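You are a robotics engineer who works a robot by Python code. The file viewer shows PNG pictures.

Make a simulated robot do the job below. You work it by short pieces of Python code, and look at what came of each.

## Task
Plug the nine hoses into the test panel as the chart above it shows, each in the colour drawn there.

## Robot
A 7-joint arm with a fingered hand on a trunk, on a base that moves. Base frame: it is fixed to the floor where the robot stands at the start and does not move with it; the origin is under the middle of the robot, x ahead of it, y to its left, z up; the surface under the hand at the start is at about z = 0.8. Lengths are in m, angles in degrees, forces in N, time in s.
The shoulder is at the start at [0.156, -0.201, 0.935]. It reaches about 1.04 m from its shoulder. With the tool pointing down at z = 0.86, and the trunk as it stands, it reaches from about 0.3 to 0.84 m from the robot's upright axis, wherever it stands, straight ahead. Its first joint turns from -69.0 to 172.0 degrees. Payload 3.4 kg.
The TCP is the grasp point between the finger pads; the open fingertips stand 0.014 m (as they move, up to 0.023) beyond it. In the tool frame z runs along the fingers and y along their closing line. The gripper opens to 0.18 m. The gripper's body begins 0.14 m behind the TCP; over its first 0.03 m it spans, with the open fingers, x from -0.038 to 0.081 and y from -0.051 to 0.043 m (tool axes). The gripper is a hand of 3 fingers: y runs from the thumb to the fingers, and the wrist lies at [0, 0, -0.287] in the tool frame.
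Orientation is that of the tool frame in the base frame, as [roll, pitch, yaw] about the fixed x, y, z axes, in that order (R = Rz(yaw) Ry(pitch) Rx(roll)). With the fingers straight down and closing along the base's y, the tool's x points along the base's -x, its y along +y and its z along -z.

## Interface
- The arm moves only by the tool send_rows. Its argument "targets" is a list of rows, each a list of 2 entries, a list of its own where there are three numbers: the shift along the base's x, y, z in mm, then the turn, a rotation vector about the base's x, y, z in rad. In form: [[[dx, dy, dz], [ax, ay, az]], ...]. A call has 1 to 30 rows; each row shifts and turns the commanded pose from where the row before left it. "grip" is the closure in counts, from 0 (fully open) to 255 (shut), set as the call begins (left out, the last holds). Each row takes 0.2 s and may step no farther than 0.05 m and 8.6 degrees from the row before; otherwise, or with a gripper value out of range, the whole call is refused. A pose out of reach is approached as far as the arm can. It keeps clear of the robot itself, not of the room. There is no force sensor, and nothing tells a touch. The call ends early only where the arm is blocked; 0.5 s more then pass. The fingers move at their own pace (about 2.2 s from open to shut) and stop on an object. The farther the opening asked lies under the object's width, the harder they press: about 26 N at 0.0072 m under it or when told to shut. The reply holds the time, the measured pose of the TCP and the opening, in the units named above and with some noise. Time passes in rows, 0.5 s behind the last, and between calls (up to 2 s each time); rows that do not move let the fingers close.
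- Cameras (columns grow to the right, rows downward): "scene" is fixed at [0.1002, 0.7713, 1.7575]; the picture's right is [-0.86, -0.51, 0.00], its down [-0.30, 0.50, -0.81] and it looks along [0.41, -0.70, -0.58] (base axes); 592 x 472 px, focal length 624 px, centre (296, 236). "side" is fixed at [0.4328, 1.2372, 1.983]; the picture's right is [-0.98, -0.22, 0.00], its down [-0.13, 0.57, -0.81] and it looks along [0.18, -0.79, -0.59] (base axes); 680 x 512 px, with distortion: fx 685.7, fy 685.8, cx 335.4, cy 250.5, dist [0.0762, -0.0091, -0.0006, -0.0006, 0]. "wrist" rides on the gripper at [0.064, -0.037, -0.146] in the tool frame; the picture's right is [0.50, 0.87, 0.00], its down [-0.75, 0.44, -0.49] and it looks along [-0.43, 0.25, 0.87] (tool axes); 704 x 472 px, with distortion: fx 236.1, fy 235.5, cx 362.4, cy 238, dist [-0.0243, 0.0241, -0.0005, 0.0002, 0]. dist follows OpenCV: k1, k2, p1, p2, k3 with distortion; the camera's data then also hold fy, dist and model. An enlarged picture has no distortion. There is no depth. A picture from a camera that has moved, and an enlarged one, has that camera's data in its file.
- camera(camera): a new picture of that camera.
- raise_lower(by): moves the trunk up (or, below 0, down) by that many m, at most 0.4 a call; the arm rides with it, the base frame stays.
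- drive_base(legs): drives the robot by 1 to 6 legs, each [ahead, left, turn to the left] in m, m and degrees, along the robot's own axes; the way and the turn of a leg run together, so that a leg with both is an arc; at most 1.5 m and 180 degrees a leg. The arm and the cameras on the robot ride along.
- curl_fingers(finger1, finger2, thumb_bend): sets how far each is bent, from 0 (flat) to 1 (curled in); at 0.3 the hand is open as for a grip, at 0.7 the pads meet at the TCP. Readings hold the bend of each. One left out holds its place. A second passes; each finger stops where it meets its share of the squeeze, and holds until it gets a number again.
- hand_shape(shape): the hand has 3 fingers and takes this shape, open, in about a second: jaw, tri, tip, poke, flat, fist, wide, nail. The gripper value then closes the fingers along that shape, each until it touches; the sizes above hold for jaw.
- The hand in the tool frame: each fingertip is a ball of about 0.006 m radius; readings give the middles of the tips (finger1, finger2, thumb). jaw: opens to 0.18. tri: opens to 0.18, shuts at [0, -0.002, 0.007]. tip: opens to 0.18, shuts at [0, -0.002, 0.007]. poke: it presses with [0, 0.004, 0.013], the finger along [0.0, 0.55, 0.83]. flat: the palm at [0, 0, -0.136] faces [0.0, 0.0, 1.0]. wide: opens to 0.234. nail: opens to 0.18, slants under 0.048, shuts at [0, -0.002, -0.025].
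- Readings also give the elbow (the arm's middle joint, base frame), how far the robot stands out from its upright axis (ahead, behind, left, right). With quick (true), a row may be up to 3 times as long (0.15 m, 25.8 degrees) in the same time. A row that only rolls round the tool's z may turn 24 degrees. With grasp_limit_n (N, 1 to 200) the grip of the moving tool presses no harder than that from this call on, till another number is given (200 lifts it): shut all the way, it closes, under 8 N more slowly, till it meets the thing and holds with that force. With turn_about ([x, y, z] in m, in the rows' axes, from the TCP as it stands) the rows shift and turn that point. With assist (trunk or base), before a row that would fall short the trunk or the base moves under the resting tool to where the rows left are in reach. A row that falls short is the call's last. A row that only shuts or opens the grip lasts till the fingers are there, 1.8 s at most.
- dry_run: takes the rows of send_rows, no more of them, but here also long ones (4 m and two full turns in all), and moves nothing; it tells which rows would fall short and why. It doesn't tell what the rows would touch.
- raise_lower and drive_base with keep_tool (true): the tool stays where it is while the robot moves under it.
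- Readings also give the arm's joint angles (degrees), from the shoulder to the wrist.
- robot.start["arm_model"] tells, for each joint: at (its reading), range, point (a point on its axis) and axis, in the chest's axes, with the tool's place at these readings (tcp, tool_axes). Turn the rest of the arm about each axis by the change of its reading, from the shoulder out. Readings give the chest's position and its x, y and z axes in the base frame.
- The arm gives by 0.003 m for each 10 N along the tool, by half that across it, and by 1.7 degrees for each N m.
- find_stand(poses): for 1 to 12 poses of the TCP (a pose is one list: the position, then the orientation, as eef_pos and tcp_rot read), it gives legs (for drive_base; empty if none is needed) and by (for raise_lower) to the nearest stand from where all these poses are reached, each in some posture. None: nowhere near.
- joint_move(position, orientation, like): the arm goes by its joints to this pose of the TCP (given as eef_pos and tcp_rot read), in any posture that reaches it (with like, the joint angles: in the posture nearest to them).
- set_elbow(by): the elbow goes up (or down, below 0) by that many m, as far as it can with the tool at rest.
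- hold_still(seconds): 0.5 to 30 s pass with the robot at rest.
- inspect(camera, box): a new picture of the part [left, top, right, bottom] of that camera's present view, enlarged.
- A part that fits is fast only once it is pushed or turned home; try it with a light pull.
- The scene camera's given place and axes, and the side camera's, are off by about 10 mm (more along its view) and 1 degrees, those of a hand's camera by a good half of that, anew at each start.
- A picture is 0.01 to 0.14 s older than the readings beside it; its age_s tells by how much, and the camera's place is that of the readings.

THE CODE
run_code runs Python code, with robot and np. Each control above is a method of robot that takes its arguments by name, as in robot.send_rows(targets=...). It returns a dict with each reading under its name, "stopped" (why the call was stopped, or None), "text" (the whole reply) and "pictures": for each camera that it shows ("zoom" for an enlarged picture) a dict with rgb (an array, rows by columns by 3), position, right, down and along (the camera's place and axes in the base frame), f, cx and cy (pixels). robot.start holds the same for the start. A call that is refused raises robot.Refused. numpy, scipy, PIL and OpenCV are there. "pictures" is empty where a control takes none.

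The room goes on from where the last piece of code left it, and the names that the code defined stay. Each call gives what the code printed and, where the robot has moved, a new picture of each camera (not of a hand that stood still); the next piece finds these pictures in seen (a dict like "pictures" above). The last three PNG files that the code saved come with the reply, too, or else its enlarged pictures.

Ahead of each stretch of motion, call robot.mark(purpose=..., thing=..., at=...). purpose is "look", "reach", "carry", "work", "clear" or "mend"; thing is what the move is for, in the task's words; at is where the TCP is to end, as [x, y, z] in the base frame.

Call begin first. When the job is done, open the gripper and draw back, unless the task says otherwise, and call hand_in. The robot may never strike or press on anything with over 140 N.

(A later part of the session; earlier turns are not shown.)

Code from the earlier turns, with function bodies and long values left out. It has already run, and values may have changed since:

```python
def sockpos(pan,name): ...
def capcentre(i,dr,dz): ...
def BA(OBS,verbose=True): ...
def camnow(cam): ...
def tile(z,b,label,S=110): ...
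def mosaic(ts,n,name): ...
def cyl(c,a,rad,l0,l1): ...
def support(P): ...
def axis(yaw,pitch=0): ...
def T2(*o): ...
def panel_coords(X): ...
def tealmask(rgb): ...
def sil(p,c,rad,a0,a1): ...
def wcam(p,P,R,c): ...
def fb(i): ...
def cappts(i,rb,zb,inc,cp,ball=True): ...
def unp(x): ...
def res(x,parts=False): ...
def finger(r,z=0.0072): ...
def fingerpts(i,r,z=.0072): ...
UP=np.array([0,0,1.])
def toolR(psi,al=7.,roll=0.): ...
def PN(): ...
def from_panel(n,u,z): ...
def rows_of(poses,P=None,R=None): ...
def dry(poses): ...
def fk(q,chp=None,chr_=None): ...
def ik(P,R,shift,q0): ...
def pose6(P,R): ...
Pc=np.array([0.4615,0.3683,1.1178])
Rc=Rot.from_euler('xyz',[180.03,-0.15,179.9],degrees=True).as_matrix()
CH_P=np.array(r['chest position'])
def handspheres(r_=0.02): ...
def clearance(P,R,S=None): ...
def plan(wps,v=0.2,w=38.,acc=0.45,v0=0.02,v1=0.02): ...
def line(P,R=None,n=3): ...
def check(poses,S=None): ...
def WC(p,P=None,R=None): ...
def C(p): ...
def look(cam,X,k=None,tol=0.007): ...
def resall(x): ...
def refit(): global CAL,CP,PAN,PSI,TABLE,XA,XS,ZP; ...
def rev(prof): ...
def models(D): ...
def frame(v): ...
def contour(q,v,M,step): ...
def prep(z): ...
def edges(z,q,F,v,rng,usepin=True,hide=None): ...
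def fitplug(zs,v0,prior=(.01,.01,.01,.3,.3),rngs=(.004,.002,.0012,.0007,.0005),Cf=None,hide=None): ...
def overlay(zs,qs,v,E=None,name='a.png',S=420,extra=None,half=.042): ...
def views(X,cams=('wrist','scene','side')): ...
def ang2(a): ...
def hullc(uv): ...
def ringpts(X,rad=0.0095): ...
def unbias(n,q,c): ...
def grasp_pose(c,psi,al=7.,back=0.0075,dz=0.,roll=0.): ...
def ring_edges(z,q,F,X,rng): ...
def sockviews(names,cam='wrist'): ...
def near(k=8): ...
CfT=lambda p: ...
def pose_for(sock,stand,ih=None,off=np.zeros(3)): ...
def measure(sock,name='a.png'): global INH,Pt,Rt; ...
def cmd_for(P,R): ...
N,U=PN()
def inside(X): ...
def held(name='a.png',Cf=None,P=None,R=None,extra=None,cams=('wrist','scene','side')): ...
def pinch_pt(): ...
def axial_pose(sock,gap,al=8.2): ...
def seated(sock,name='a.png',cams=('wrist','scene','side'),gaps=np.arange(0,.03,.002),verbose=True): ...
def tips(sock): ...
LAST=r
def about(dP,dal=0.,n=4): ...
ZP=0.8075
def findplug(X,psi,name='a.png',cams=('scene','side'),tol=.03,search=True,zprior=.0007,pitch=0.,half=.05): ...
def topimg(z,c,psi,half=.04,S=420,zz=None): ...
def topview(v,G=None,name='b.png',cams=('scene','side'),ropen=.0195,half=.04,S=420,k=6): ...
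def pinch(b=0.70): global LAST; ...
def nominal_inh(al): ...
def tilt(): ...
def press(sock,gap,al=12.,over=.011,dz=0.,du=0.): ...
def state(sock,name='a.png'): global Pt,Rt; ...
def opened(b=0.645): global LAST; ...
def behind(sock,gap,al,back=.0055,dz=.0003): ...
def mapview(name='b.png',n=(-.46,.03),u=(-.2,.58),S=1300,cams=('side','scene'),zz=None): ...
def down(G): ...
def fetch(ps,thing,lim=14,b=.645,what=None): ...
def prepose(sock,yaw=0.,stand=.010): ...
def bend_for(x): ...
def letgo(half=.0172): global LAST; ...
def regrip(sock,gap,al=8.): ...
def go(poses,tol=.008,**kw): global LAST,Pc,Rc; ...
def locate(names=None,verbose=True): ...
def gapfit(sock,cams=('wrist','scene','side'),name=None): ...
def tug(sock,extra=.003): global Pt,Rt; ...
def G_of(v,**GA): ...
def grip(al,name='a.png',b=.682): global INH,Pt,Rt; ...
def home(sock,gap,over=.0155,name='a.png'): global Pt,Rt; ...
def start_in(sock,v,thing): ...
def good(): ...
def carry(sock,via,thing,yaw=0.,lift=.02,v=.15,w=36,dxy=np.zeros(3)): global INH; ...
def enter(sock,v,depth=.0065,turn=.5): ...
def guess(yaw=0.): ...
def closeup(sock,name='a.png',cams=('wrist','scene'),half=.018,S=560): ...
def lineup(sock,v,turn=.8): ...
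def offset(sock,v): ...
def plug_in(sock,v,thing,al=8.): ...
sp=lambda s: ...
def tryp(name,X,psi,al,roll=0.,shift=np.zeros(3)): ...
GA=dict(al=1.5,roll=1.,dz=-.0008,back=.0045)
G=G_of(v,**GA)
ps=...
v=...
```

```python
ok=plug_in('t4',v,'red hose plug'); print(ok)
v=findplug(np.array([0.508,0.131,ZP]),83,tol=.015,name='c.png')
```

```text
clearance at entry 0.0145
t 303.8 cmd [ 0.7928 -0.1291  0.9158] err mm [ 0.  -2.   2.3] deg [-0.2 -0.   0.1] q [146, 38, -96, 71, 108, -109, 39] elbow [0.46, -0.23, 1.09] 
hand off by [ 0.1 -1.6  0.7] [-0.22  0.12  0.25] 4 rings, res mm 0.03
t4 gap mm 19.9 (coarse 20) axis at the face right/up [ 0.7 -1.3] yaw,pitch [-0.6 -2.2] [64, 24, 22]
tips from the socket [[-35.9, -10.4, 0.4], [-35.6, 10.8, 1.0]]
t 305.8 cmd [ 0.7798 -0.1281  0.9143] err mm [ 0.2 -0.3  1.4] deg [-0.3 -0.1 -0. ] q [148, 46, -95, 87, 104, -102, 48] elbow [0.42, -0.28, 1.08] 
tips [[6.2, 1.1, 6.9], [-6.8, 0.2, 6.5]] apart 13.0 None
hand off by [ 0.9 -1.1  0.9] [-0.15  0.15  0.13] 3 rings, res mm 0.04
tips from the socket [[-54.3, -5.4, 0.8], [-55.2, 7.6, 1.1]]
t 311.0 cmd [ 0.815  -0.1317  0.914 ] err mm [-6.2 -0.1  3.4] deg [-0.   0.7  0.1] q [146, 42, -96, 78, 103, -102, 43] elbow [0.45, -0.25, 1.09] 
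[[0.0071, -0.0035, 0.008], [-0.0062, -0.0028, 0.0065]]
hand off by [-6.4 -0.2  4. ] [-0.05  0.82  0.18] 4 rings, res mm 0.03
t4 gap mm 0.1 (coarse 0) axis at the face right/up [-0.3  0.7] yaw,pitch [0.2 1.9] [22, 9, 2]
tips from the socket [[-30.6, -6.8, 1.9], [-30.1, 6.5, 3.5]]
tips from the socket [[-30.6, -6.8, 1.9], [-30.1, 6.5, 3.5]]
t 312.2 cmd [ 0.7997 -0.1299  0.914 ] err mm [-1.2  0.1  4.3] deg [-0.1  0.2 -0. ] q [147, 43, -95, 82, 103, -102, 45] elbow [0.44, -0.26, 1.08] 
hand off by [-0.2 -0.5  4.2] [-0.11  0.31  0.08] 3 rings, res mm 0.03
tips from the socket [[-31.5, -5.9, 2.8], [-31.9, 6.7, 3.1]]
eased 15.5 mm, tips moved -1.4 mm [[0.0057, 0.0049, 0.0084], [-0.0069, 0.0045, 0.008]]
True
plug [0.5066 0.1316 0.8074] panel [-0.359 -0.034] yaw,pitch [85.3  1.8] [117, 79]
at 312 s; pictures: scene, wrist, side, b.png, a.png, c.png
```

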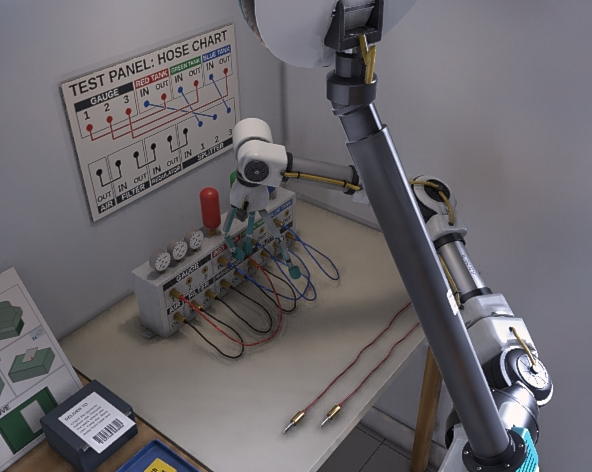

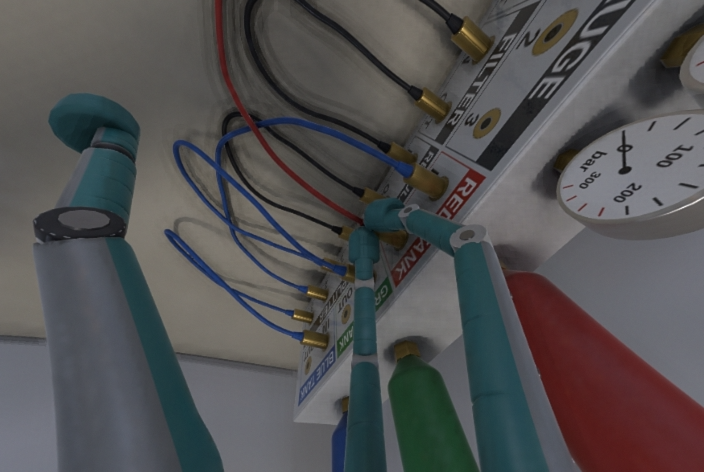

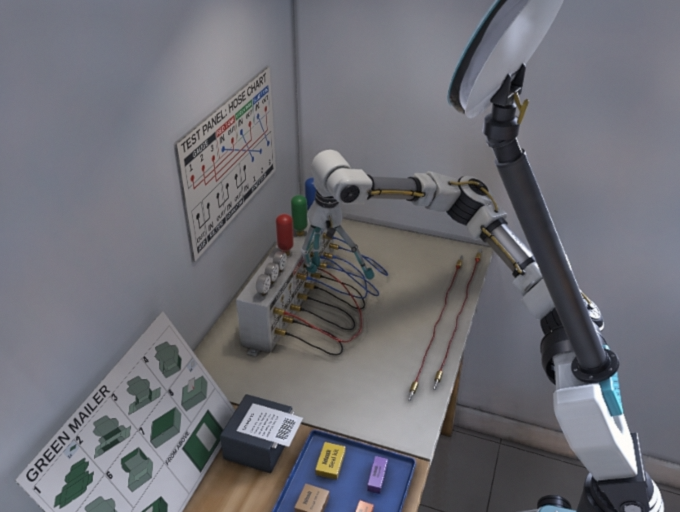

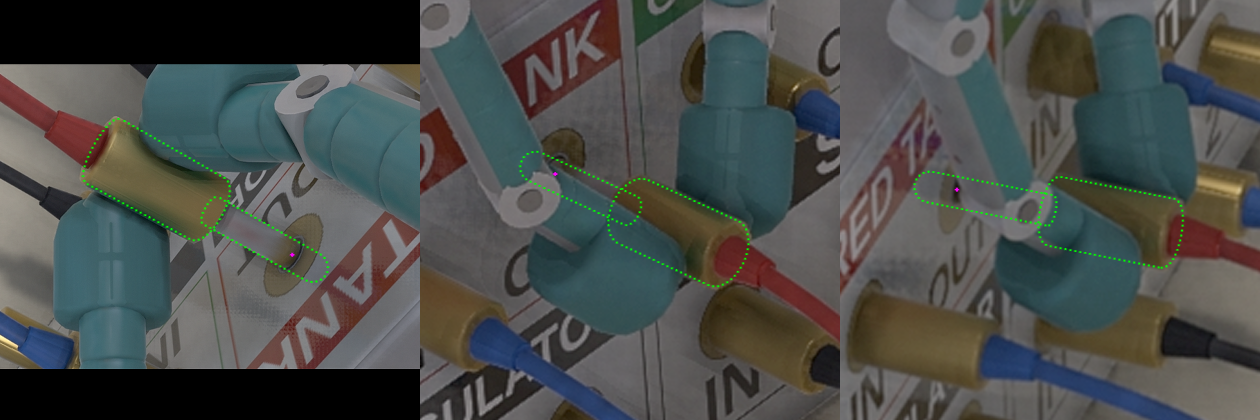

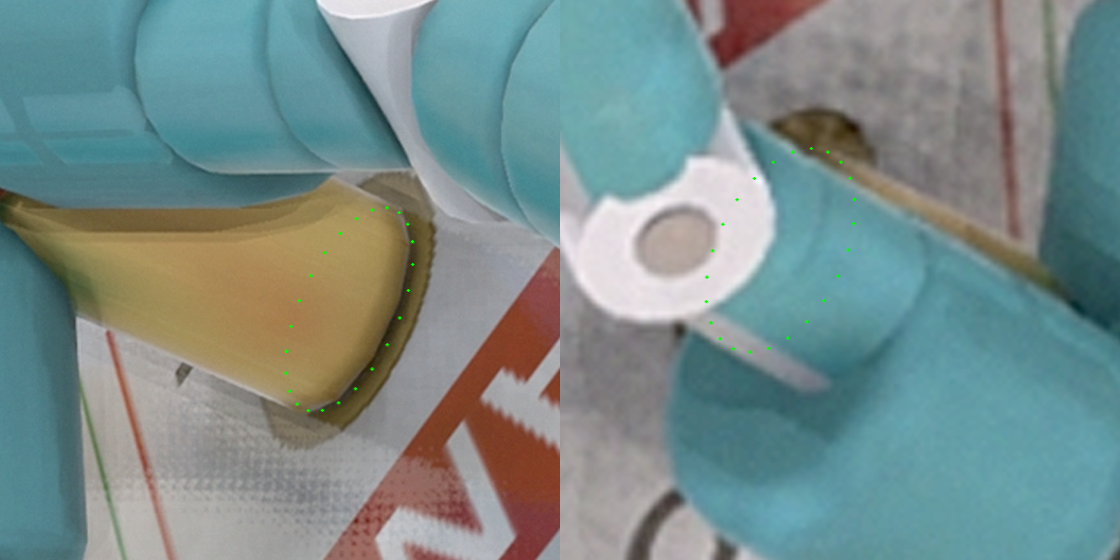

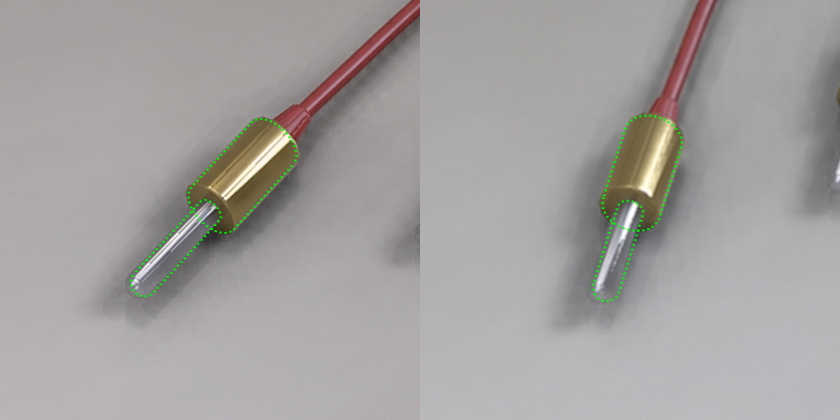

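```python
from scipy.optimize import least_squares
q0=np.array([153,87,-94,131,111,-113,164.])
print(robot.start['arm_model']['range'], LAST['chest position'], CH_P)
def marg(n,u,psi,al,roll,shift=np.zeros(3),dz=0.):
    X=from_panel(n,u,ZP); vv=np.array([X[0],X[1],ZP,np.radians(psi),0.]); G=G_of(vv,al=al,roll=roll,dz=dz,back=.005)
    r=ik(G[0],G[1],shift,q0); return r
for n in (-.31,-.34,-.37,-.40):
    for u in (.26,.31,.36,.41):
        s=''
        for roll in (0,-5,5):
            r=marg(n,u,-110,0,roll,dz=.012)
            s+=' | r%+d e%.1f J1 %.0f J2 %.0f J4 %.0f J6 %.0f J7 %.0f'%(roll,r[1],r[0][0],r[0][1],r[0][3],r[0][5],r[0][6])
        print(n,u,s)
```

```text
[[-66.0, 170.0], [-23.0, 147.0], [-147.0, 147.0], [2.0, 144.0], [-164.0, 164.0], [-115.0, 115.0], [-172.0, 172.0]] [0.1598, 0.1739, 0.9455] [0.1626 0.1778 0.9417]
-0.31 0.26  | r+0 e0.0 J1 156 J2 78 J4 133 J6 -106 J7 168 | r-5 e0.0 J1 157 J2 76 J4 128 J6 -107 J7 166 | r+5 e0.0 J1 156 J2 80 J4 137 J6 -105 J7 170
-0.31 0.31  | r+0 e0.0 J1 154 J2 83 J4 130 J6 -111 J7 161 | r-5 e0.0 J1 156 J2 81 J4 126 J6 -112 J7 160 | r+5 e0.0 J1 151 J2 85 J4 135 J6 -110 J7 162
-0.31 0.36  | r+0 e0.0 J1 150 J2 88 J4 127 J6 -114 J7 154 | r-5 e0.0 J1 160 J2 85 J4 122 J6 -115 J7 153 | r+5 e0.0 J1 53 J2 106 J4 131 J6 -96 J7 149
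-0.31 0.41  | r+0 e0.0 J1 49 J2 115 J4 122 J6 -91 J7 136 | r-5 e0.0 J1 40 J2 117 J4 117 J6 -92 J7 133 | r+5 e0.1 J1 68 J2 104 J4 127 J6 -100 J7 142
-0.34 0.26  | r+0 e0.0 J1 157 J2 81 J4 137 J6 -108 J7 171 | r-5 e0.0 J1 158 J2 79 J4 133 J6 -108 J7 169 | r+5 e0.1 J1 162 J2 82 J4 141 J6 -106 J7 172
-0.34 0.31  | r+0 e0.0 J1 152 J2 86 J4 135 J6 -112 J7 164 | r-5 e0.0 J1 155 J2 84 J4 130 J6 -113 J7 163 | r+5 e0.0 J1 145 J2 89 J4 139 J6 -111 J7 164
-0.34 0.36  | r+0 e0.0 J1 55 J2 110 J4 131 J6 -96 J7 147 | r-5 e12.6 J1 170 J2 88 J4 127 J6 -115 J7 155 | r+5 e0.1 J1 76 J2 101 J4 135 J6 -104 J7 152
-0.34 0.41  | r+0 e0.0 J1 64 J2 111 J4 126 J6 -97 J7 139 | r-5 e0.0 J1 49 J2 118 J4 122 J6 -92 J7 133 | r+5 e0.0 J1 82 J2 106 J4 131 J6 -101 J7 142
-0.37 0.26  | r+0 e2.8 J1 170 J2 83 J4 141 J6 -108 J7 172 | r-5 e0.0 J1 158 J2 82 J4 137 J6 -110 J7 172 | r+5 e10.2 J1 170 J2 85 J4 144 J6 -108 J7 172
-0.37 0.31  | r+0 e0.0 J1 140 J2 90 J4 139 J6 -114 J7 166 | r-5 e0.0 J1 158 J2 88 J4 134 J6 -115 J7 165 | r+5 e0.1 J1 68 J2 101 J4 143 J6 -102 J7 161
-0.37 0.36  | r+0 e0.0 J1 69 J2 109 J4 135 J6 -99 J7 148 | r-5 e0.0 J1 54 J2 116 J4 130 J6 -94 J7 143 | r+5 e0.0 J1 84 J2 106 J4 139 J6 -101 J7 151
-0.37 0.41  | r+0 e0.0 J1 77 J2 111 J4 130 J6 -100 J7 140 | r-5 e0.0 J1 60 J2 117 J4 126 J6 -95 J7 135 | r+5 e0.0 J1 90 J2 110 J4 134 J6 -100 J7 141
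-0.4 0.26  | r+0 e15.9 J1 170 J2 87 J4 144 J6 -110 J7 172 | r-5 e9.4 J1 170 J2 85 J4 140 J6 -110 J7 172 | r+5 e28.5 J1 170 J2 87 J4 144 J6 -111 J7 172
-0.4 0.31  | r+0 e0.1 J1 68 J2 106 J4 142 J6 -100 J7 159 | r-5 e0.0 J1 55 J2 115 J4 138 J6 -93 J7 152 | r+5 e3.3 J1 53 J2 147 J4 144 J6 -62 J7 134
-0.4 0.36  | r+0 e0.0 J1 77 J2 112 J4 139 J6 -99 J7 148 | r-5 e0.1 J1 67 J2 114 J4 135 J6 -98 J7 145 | r+5 e0.0 J1 86 J2 113 J4 143 J6 -98 J7 149
-0.4 0.41  | r+0 e0.0 J1 84 J2 115 J4 134 J6 -100 J7 139 | r-5 e0.0 J1 71 J2 117 J4 130 J6 -98 J7 136 | r+5 e0.0 J1 91 J2 116 J4 138 J6 -98 J7 139
at 312 s; pictures: none, as the robot has not moved
```

```python
GA=dict(al=4.,roll=0.,dz=-.0006,back=.0045); G=G_of(v,**GA)
ps=plan([(Pc-N*.014+UP*.022,Rc),(from_panel(-.19,.115,.92),toolR(34,5))]+down(G),w=42,v1=.008)
if check(ps):
    fetch(ps,'red hose plug',what=None)
    v=grip(4,'b.png'); gapfit('t4',cams=('scene','side'))
    print(good())
    ps=plan([(Pc+UP*.014,Rc),(from_panel(-.305,-.12,.84),toolR(76,3)),(from_panel(-.215,-.17,.858),toolR(62,3)),(from_panel(-.15,-.01,.915),toolR(22,3)),(from_panel(-.07,.096,.917),toolR(-6.7,3))],v=.15,w=36)
    check(ps)
```

```text
rows 16 min clearance panel 0.0139 (row 0) table -0.0040
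every row is in reach
t 316.9 cmd [0.5049 0.1197 0.8146] err mm [ 1.2 -0.1  2.1] deg [-0.  -0.1 -0.1] q [143, 42, -82, 138, 120, -89, 12] elbow [0.45, -0.26, 1.07] 
open tips [[0.0165, 0.0102, 0.007], [-0.0168, 0.0094, 0.0073], [-0.0005, -0.1377, -0.0147]]
tips [[11.3, 5.4, 7.3], [-12.3, 6.1, 7.8]] apart 23.6 None
held [0.5063 0.1296 0.8075] [84.4  1.1] [84, 78, 53] in hand [0.1 9.7 7.7] [-0.016  0.999  0.051]
pinch behind the middle 4.0 mm, axis below the tips -0.0 mm
t4 gap mm, score {'scene': (np.float64(0.3), np.float32(0.19)), 'side': (np.float64(0.3), np.float32(0.13))}
True
rows 21 min clearance panel 0.0392 (row 20) table 0.0090
every row is in reach
at 318 s; pictures: scene, wrist, side, b.png
```

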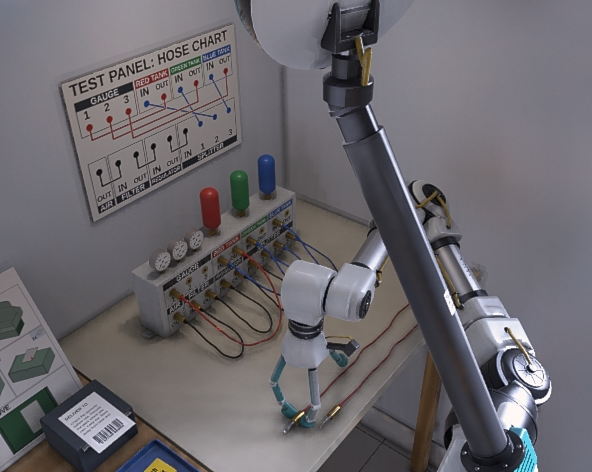

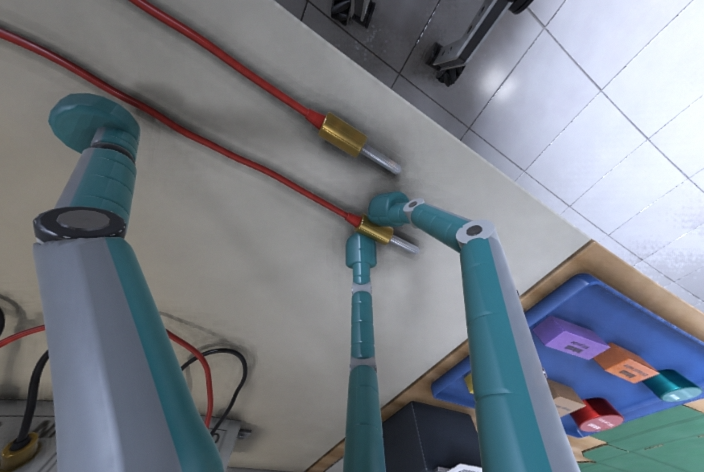

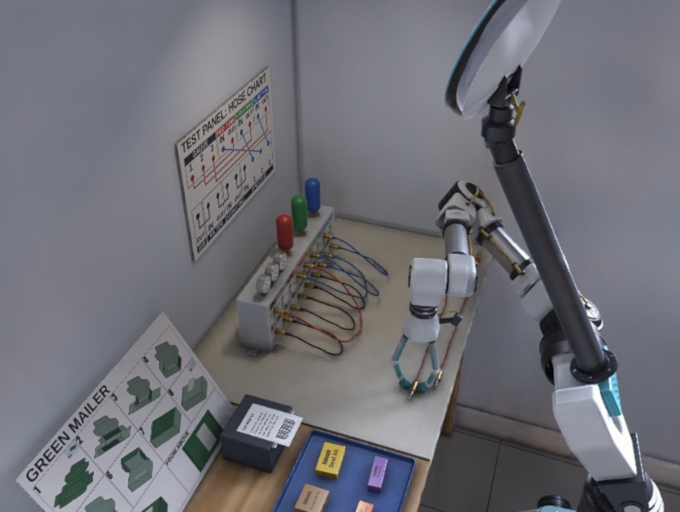

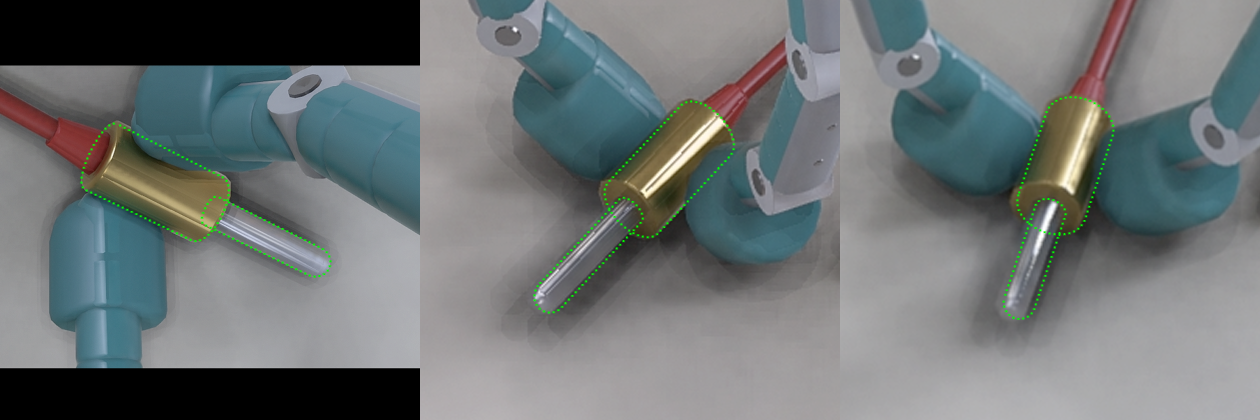

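```python
mapview('a.png',n=(-.46,.05),u=(-.45,-.05),S=700,zz=0.85)
for p in ps: print(np.round(panel_coords(p[0]),3),end=' ')
```

```text
[-0.359 -0.022 -0.014] [-0.35  -0.045 -0.007] [-0.337 -0.071 -0.006] [-0.323 -0.097 -0.004] [-0.305 -0.12  -0.002] [-0.282 -0.137  0.002] [-0.257 -0.152  0.006] [-0.231 -0.165  0.011] [-0.21  -0.169  0.019] [-0.198 -0.154  0.03 ] [-0.189 -0.129  0.042] [-0.181 -0.102  0.052] [-0.173 -0.075  0.061] [-0.165 -0.048  0.068] [-0.155 -0.021  0.072] [-0.141  0.005  0.074] [-0.125  0.03   0.074] [-0.108  0.053  0.075] [-0.089  0.075  0.075] [-0.076  0.089  0.075] [-0.07   0.096  0.075]
at 318 s; pictures: a.png
```

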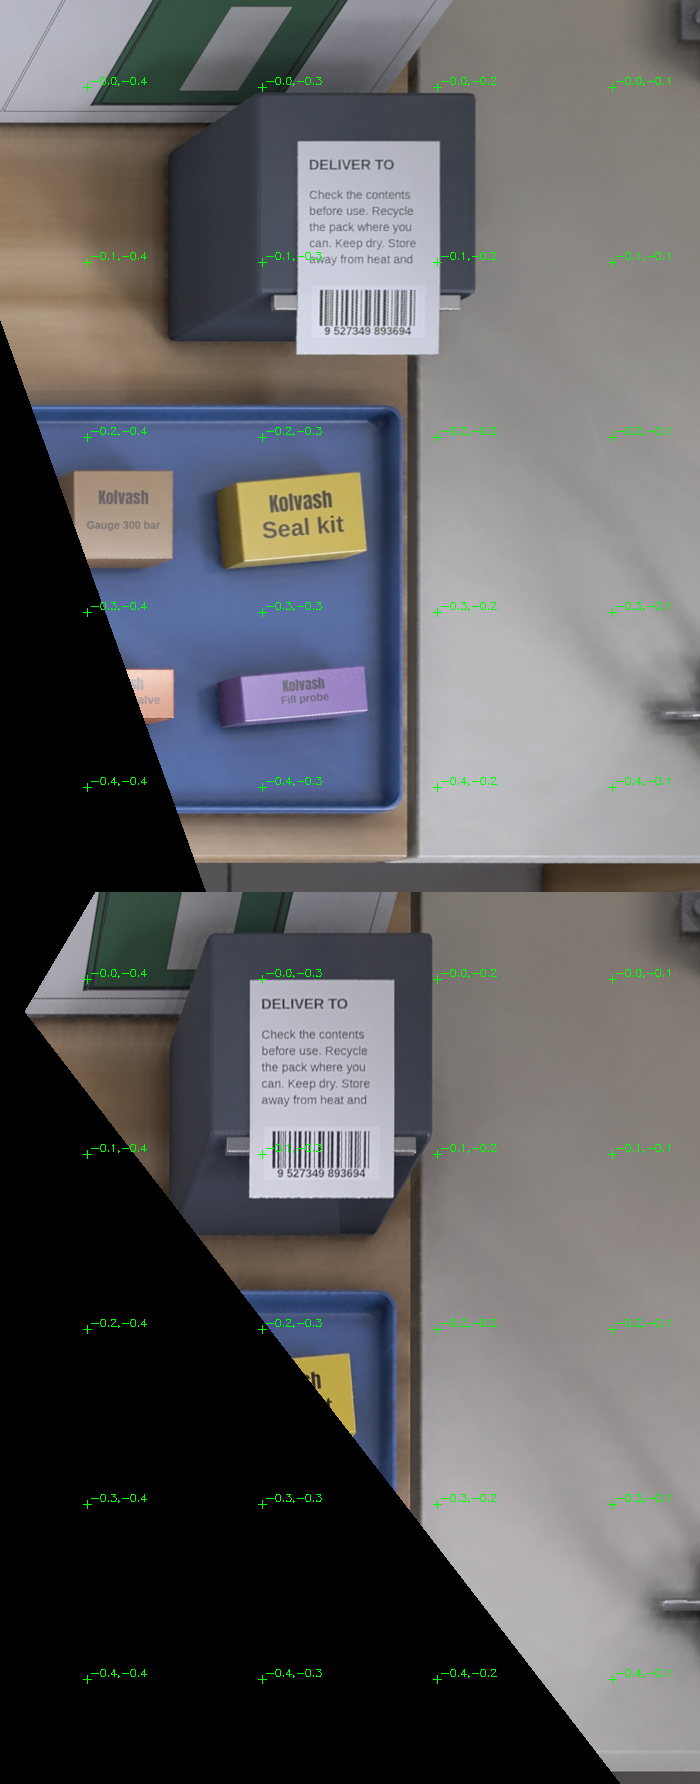

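```python
v=carry('t2',[(from_panel(-.305,-.12,.84),toolR(76,3)),(from_panel(-.222,-.168,.858),toolR(62,3)),(from_panel(-.15,-.01,.917),toolR(22,3))],'red hose plug',yaw=-1,lift=.014)
print(offset('t2',v))
```

```text
rows 23 min clearance panel 0.0317 (row 22) table 0.0040
every row is in reach
t 323.2 cmd [ 0.7842 -0.0322  0.9169] err mm [ 0.7 -0.4  1.2] deg [-0.1  0.  -0.2] q [150, 33, -100, 77, 114, -103, 51] elbow [0.47, -0.2, 1.11] 
[[0.0108, 0.006, 0.0081], [-0.0123, 0.0061, 0.0078]]
hand off by [ 0.2 -1.   1.2] [-0.05  0.08  0.08] 2 rings, res mm 0.03
held [ 0.7962 -0.035   0.9084] [-7.4  0.8] [88, 35, 38] in hand [-0.7 11.8  9.8] [-0.031  1.    -0.005]
tip in/right/up mm [-9.6  2.1  1.3] yaw,pitch [-0.7  0.8]
(np.float64(0.0023361309887721124), np.float64(1.07899641230466))
at 323 s; pictures: scene, wrist, side, a.png
```

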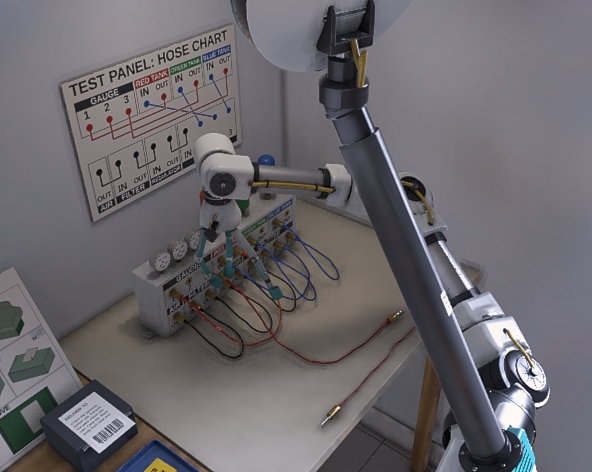

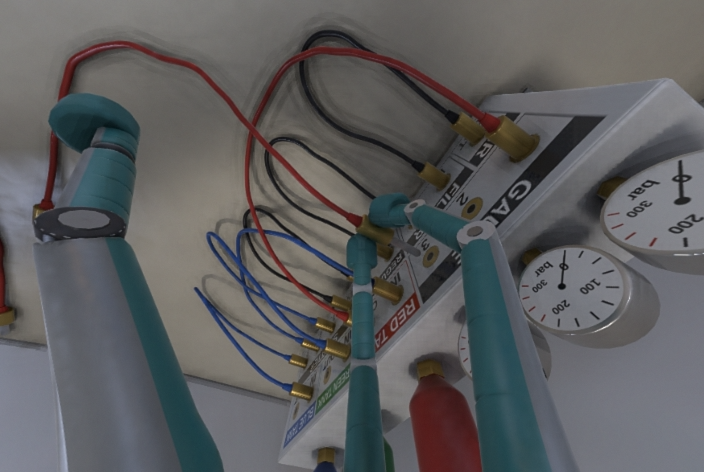

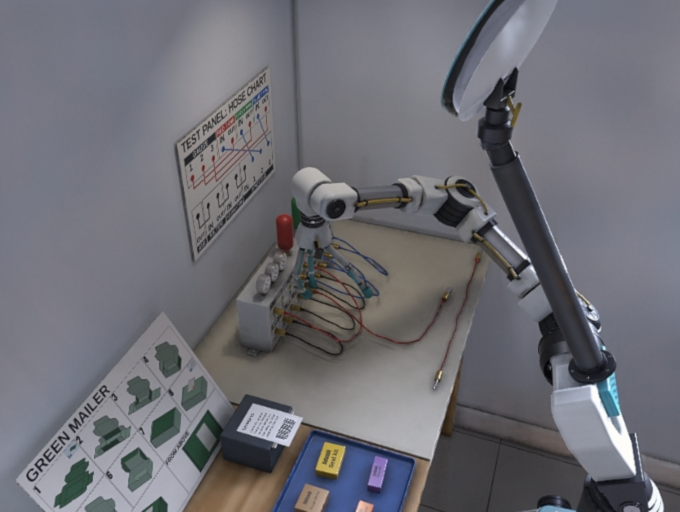

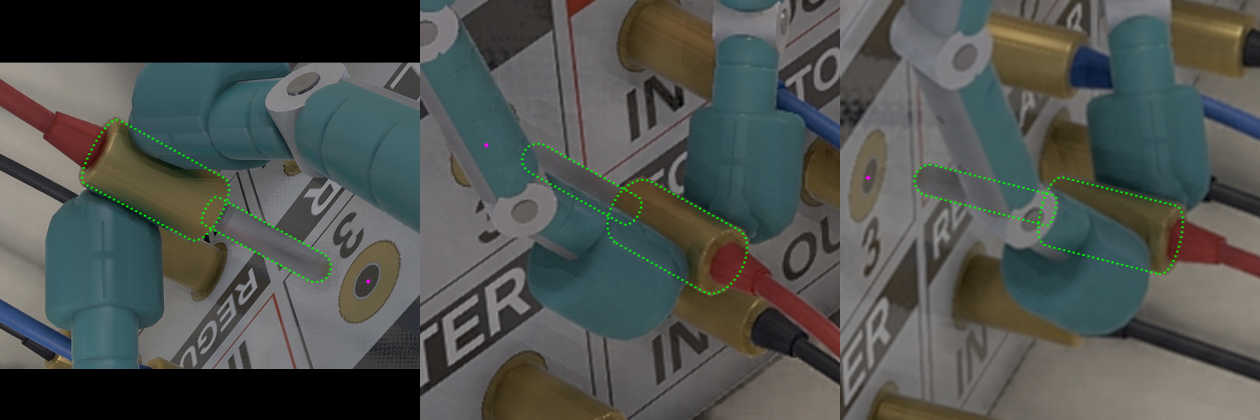

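```python
ok=plug_in('t2',v,'red hose plug'); print(ok)
mapview('m.png',n=(-.46,.03),u=(-.1,.60),S=1200)
```

```text
clearance at entry 0.0159
t 324.8 cmd [ 0.8043 -0.0328  0.9167] err mm [-0.8 -0.2  2.2] deg [-0.3  0.1  0.2] q [150, 30, -101, 72, 114, -103, 47] elbow [0.48, -0.18, 1.11] 
hand off by [-0.3 -0.8  1. ] [-0.06  0.1   0.23] 2 rings, res mm 0.03
t2 gap mm 20.0 (coarse 20) axis at the face right/up [ 0.  -0.2] yaw,pitch [-1.1 -1.4] [59, 26, 19]
tips from the socket [[-38.4, -11.8, 1.9], [-37.7, 11.3, 2.3]]
t 326.9 cmd [ 0.7909 -0.0326  0.9143] err mm [-0.1 -0.9  1.1] deg [-0.  -0.2  0.2] q [152, 36, -101, 87, 110, -97, 55] elbow [0.45, -0.23, 1.11] 
tips [[5.7, 0.4, 7.4], [-5.4, 1.1, 7.2]] apart 11.1 None
hand off by [ 0.7 -0.7  1.3] [-0.1   0.03  0.19] 2 rings, res mm 0.03
tips from the socket [[-55.2, -5.3, 0.6], [-54.5, 5.8, 0.9]]
t 330.1 cmd [ 0.8262 -0.0366  0.9141] err mm [-7.4 -0.9  4.6] deg [-0.1  0.4  0.4] q [151, 32, -102, 77, 110, -97, 50] elbow [0.47, -0.2, 1.12] 
[[0.0059, -0.0024, 0.0061], [-0.0069, -0.0036, 0.0045]]
hand off by [-6.6  1.1  3.8] [-0.06  0.47  0.43] 2 rings, res mm 0.03
t2 gap mm 0.1 (coarse 0) axis at the face right/up [ 0.5 -1. ] yaw,pitch [0.6 0.3] [19, 11, 1]
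tips from the socket [[-30.1, -6.5, 3.8], [-31.4, 6.3, 5.3]]
tips from the socket [[-30.1, -6.5, 3.8], [-31.4, 6.3, 5.3]]
t 331.3 cmd [ 0.8106 -0.0348  0.9141] err mm [-1.2  0.4  2.7] deg [-0.  -0.2  0.2] q [152, 34, -102, 81, 109, -97, 52] elbow [0.46, -0.21, 1.12] 
hand off by [-0.7  0.3  3.6] [-0.05 -0.14  0.27] 2 rings, res mm 0.04
tips from the socket [[-31.8, -6.3, 2.8], [-31.1, 6.8, 3.8]]
eased 15.7 mm, tips moved -0.7 mm [[0.0058, 0.0054, 0.0079], [-0.0073, 0.0062, 0.0071]]
True
at 331 s; pictures: scene, wrist, side, b.png, a.png, m.png
```

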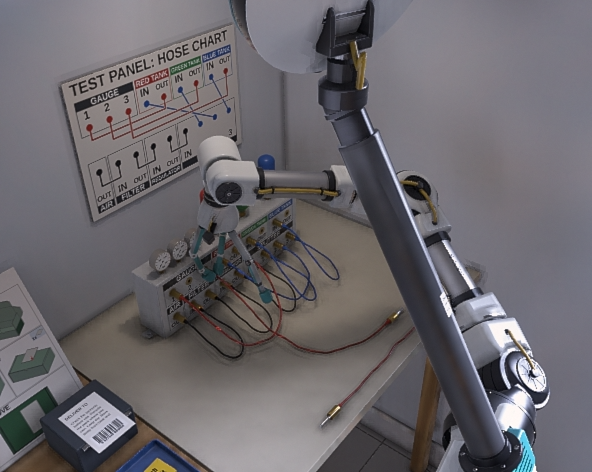

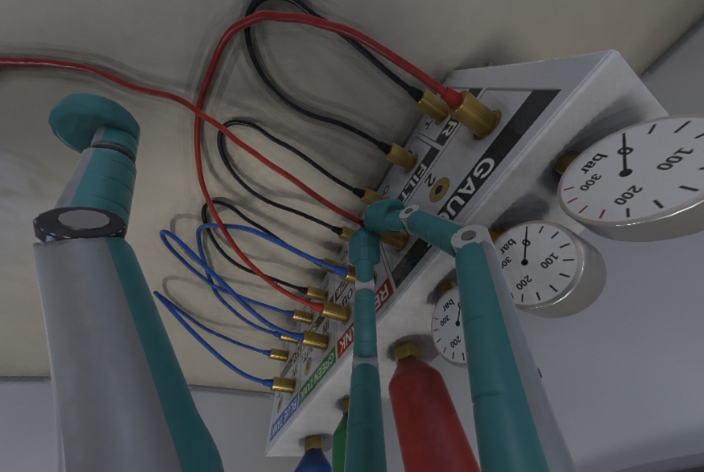

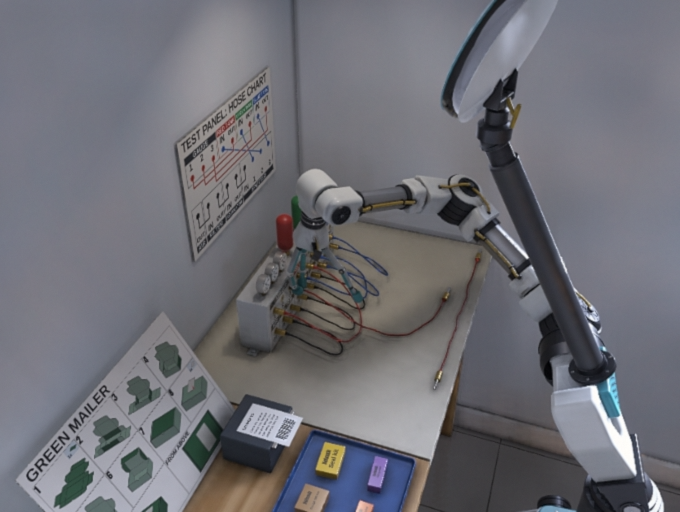

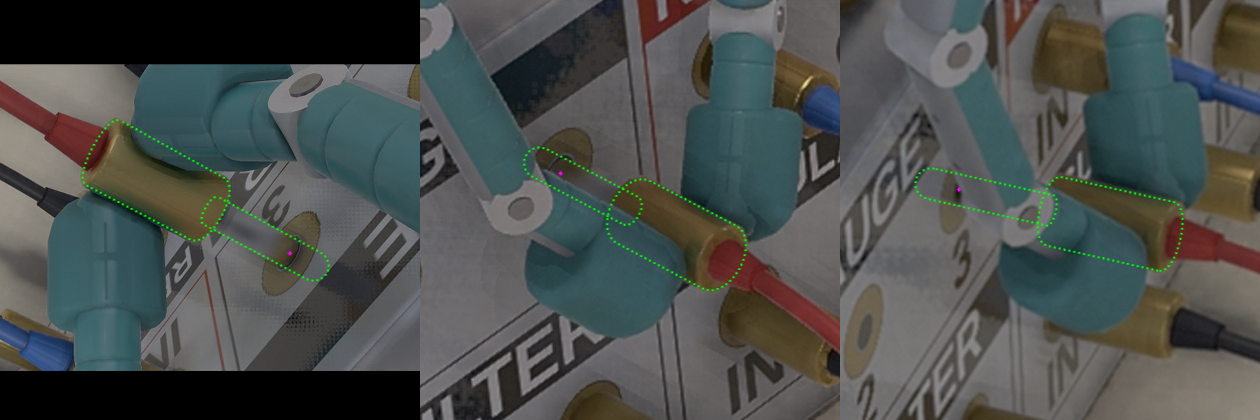

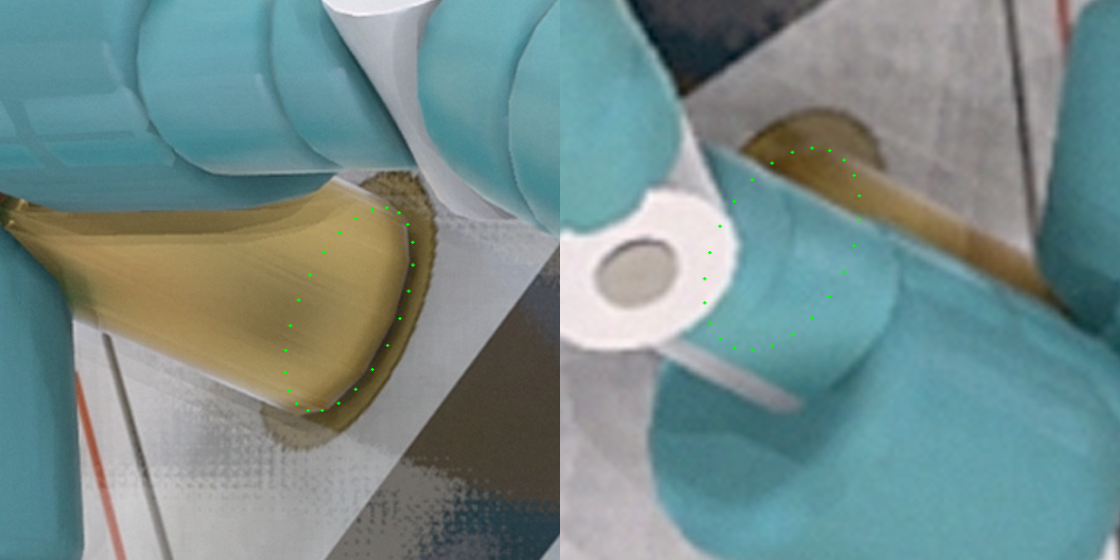

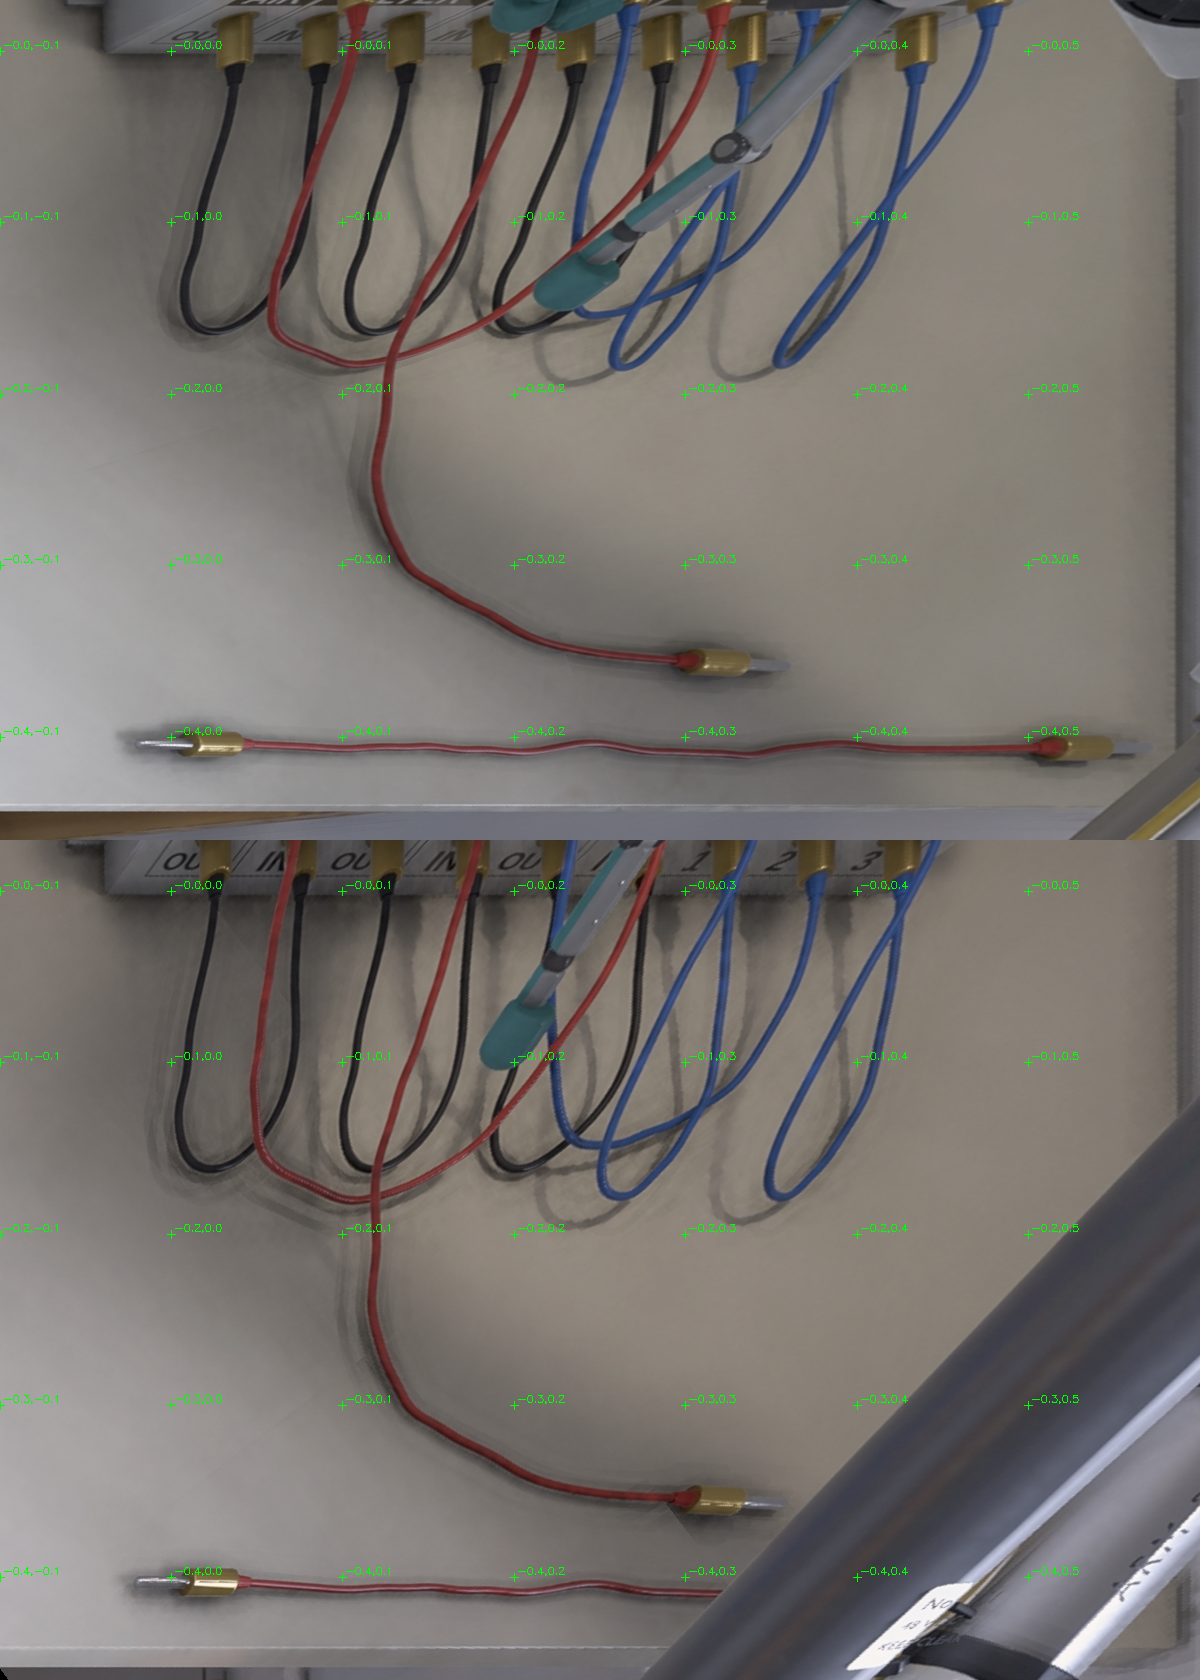

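```python
v=findplug(from_panel(-.357,.315,ZP),-99,tol=.02,name='c.png')
GA=dict(al=1.,roll=1.,dz=-.0008,back=.0045); G=G_of(v,**GA)
ps=plan([(Pc-N*.014+UP*.02,Rc),(from_panel(-.18,.14,.922),toolR(-36,6)),(from_panel(-.30,.245,.862),toolR(-80,3,1)),(G[0]+UP*.02,G[1]),G],w=42,v1=.008)
print(check(ps))
q=np.array(LAST['joint angles'])
for p in ps[::2]+[ps[-1]]:
    r=ik(p[0],p[1],np.zeros(3),q); q=r[0]; print(np.round(panel_coords(p[0]),3),np.round(r[0]),round(float(r[1]),3),round(float(r[2]),1),np.round(r[3],2))
ps3=ps+[(G[0]+UP*.014,G[1]),(from_panel(-.33,.315,.835),toolR(-90,1)),(from_panel(-.30,.325,.845),toolR(-82,1)),(from_panel(-.27,.335,.855),toolR(-74,1)),(from_panel(-.24,.345,.87),toolR(-66,1)),(from_panel(-.21,.355,.885),toolR(-58,1)),(from_panel(-.185,.365,.90),toolR(-50,1)),(from_panel(-.16,.375,.91),toolR(-42,1)),(from_panel(-.14,.38,.915),toolR(-34,1)),(from_panel(-.12,.384,.917),toolR(-26,1)),(from_panel(-.10,.384,.917),toolR(-18,0)),(from_panel(-.08,.384,.917),toolR(-10,-1)),(from_panel(-.047,.384,.917),toolR(-3,-3))]
print(len(ps3)); print(check(ps3))
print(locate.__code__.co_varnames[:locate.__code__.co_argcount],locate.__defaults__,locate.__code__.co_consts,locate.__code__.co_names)
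```

```text
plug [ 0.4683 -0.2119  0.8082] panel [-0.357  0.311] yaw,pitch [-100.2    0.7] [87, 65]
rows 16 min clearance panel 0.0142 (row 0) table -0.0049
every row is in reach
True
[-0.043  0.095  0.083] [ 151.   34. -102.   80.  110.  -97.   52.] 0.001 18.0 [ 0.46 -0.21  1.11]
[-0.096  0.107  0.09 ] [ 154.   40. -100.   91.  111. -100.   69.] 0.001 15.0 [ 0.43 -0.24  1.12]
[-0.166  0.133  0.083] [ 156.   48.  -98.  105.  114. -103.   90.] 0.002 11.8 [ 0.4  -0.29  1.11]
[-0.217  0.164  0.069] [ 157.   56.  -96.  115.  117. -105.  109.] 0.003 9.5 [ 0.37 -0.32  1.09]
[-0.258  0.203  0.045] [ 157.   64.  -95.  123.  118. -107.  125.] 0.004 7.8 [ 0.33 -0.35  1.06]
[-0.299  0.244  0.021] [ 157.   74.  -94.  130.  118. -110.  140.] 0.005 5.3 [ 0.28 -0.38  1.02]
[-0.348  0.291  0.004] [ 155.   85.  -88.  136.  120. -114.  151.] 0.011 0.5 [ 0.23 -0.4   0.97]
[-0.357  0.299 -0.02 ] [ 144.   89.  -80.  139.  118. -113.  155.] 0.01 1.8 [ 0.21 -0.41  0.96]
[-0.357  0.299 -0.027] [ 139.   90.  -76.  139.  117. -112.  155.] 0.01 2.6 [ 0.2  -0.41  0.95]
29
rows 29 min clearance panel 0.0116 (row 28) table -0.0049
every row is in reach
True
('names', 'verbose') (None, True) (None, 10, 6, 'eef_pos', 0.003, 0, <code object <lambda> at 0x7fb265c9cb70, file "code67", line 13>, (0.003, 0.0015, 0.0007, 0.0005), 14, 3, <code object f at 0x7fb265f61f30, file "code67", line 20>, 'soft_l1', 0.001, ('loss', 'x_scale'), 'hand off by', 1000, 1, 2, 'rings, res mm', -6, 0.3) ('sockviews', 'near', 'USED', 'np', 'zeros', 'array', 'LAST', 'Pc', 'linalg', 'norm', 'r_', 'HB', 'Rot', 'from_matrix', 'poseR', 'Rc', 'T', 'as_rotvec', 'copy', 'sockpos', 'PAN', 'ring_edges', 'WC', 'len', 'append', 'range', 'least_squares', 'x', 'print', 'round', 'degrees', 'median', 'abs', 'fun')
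at 331 s; pictures: scene, wrist, side, c.png
```

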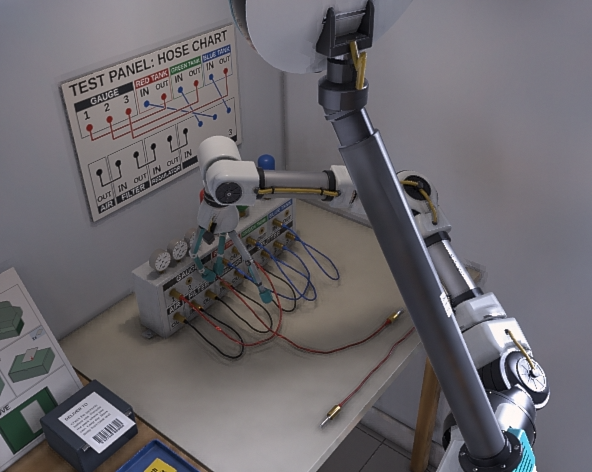

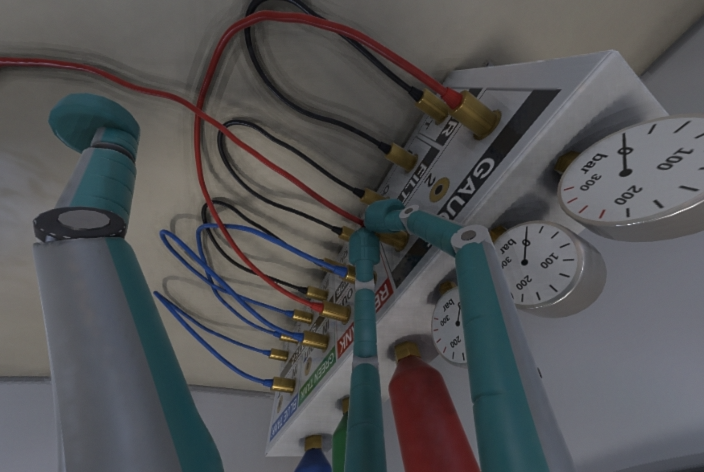

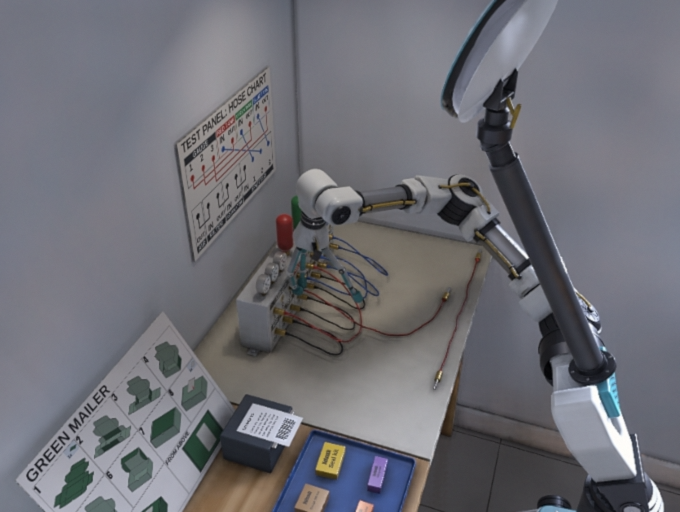

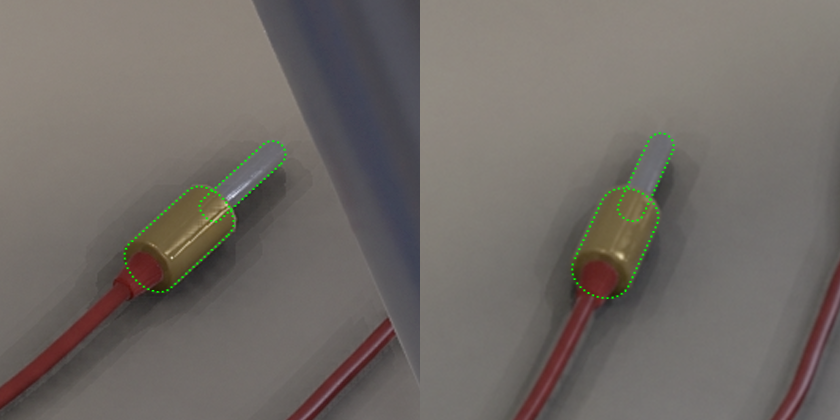

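```python
fetch(ps,'red hose plug',what=None)
v=grip(1.,'b.png'); gapfit('t2',cams=('scene','side'))
print(good(), LAST['stands out'])
```

```text
t 336.2 cmd [ 0.4696 -0.1998  0.8148] err mm [-0.8 -0.2  1.3] deg [0.  0.2 0.2] q [155, 89, -90, 140, 118, -113, 156] elbow [0.21, -0.41, 0.96] 
open tips [[0.0169, 0.0102, 0.0075], [-0.0169, 0.0101, 0.0071], [-0.0005, -0.1377, -0.0147]]
tips [[10.7, 5.1, 8.1], [-12.6, 5.1, 8.4]] apart 23.3 None
held [ 0.4687 -0.2102  0.8071] [-100.3    0.8] [74, 56, 43] in hand [ 0.1 10.   7.9] [-0.001  1.     0.003]
pinch behind the middle 4.9 mm, axis below the tips -0.4 mm
t2 gap mm, score {'scene': (np.float64(0.5), np.float32(0.17)), 'side': (np.float64(0.3), np.float32(0.16))}
True [0.541, 0.267, 0.264, 0.663]
at 337 s; pictures: scene, wrist, side, b.png
```

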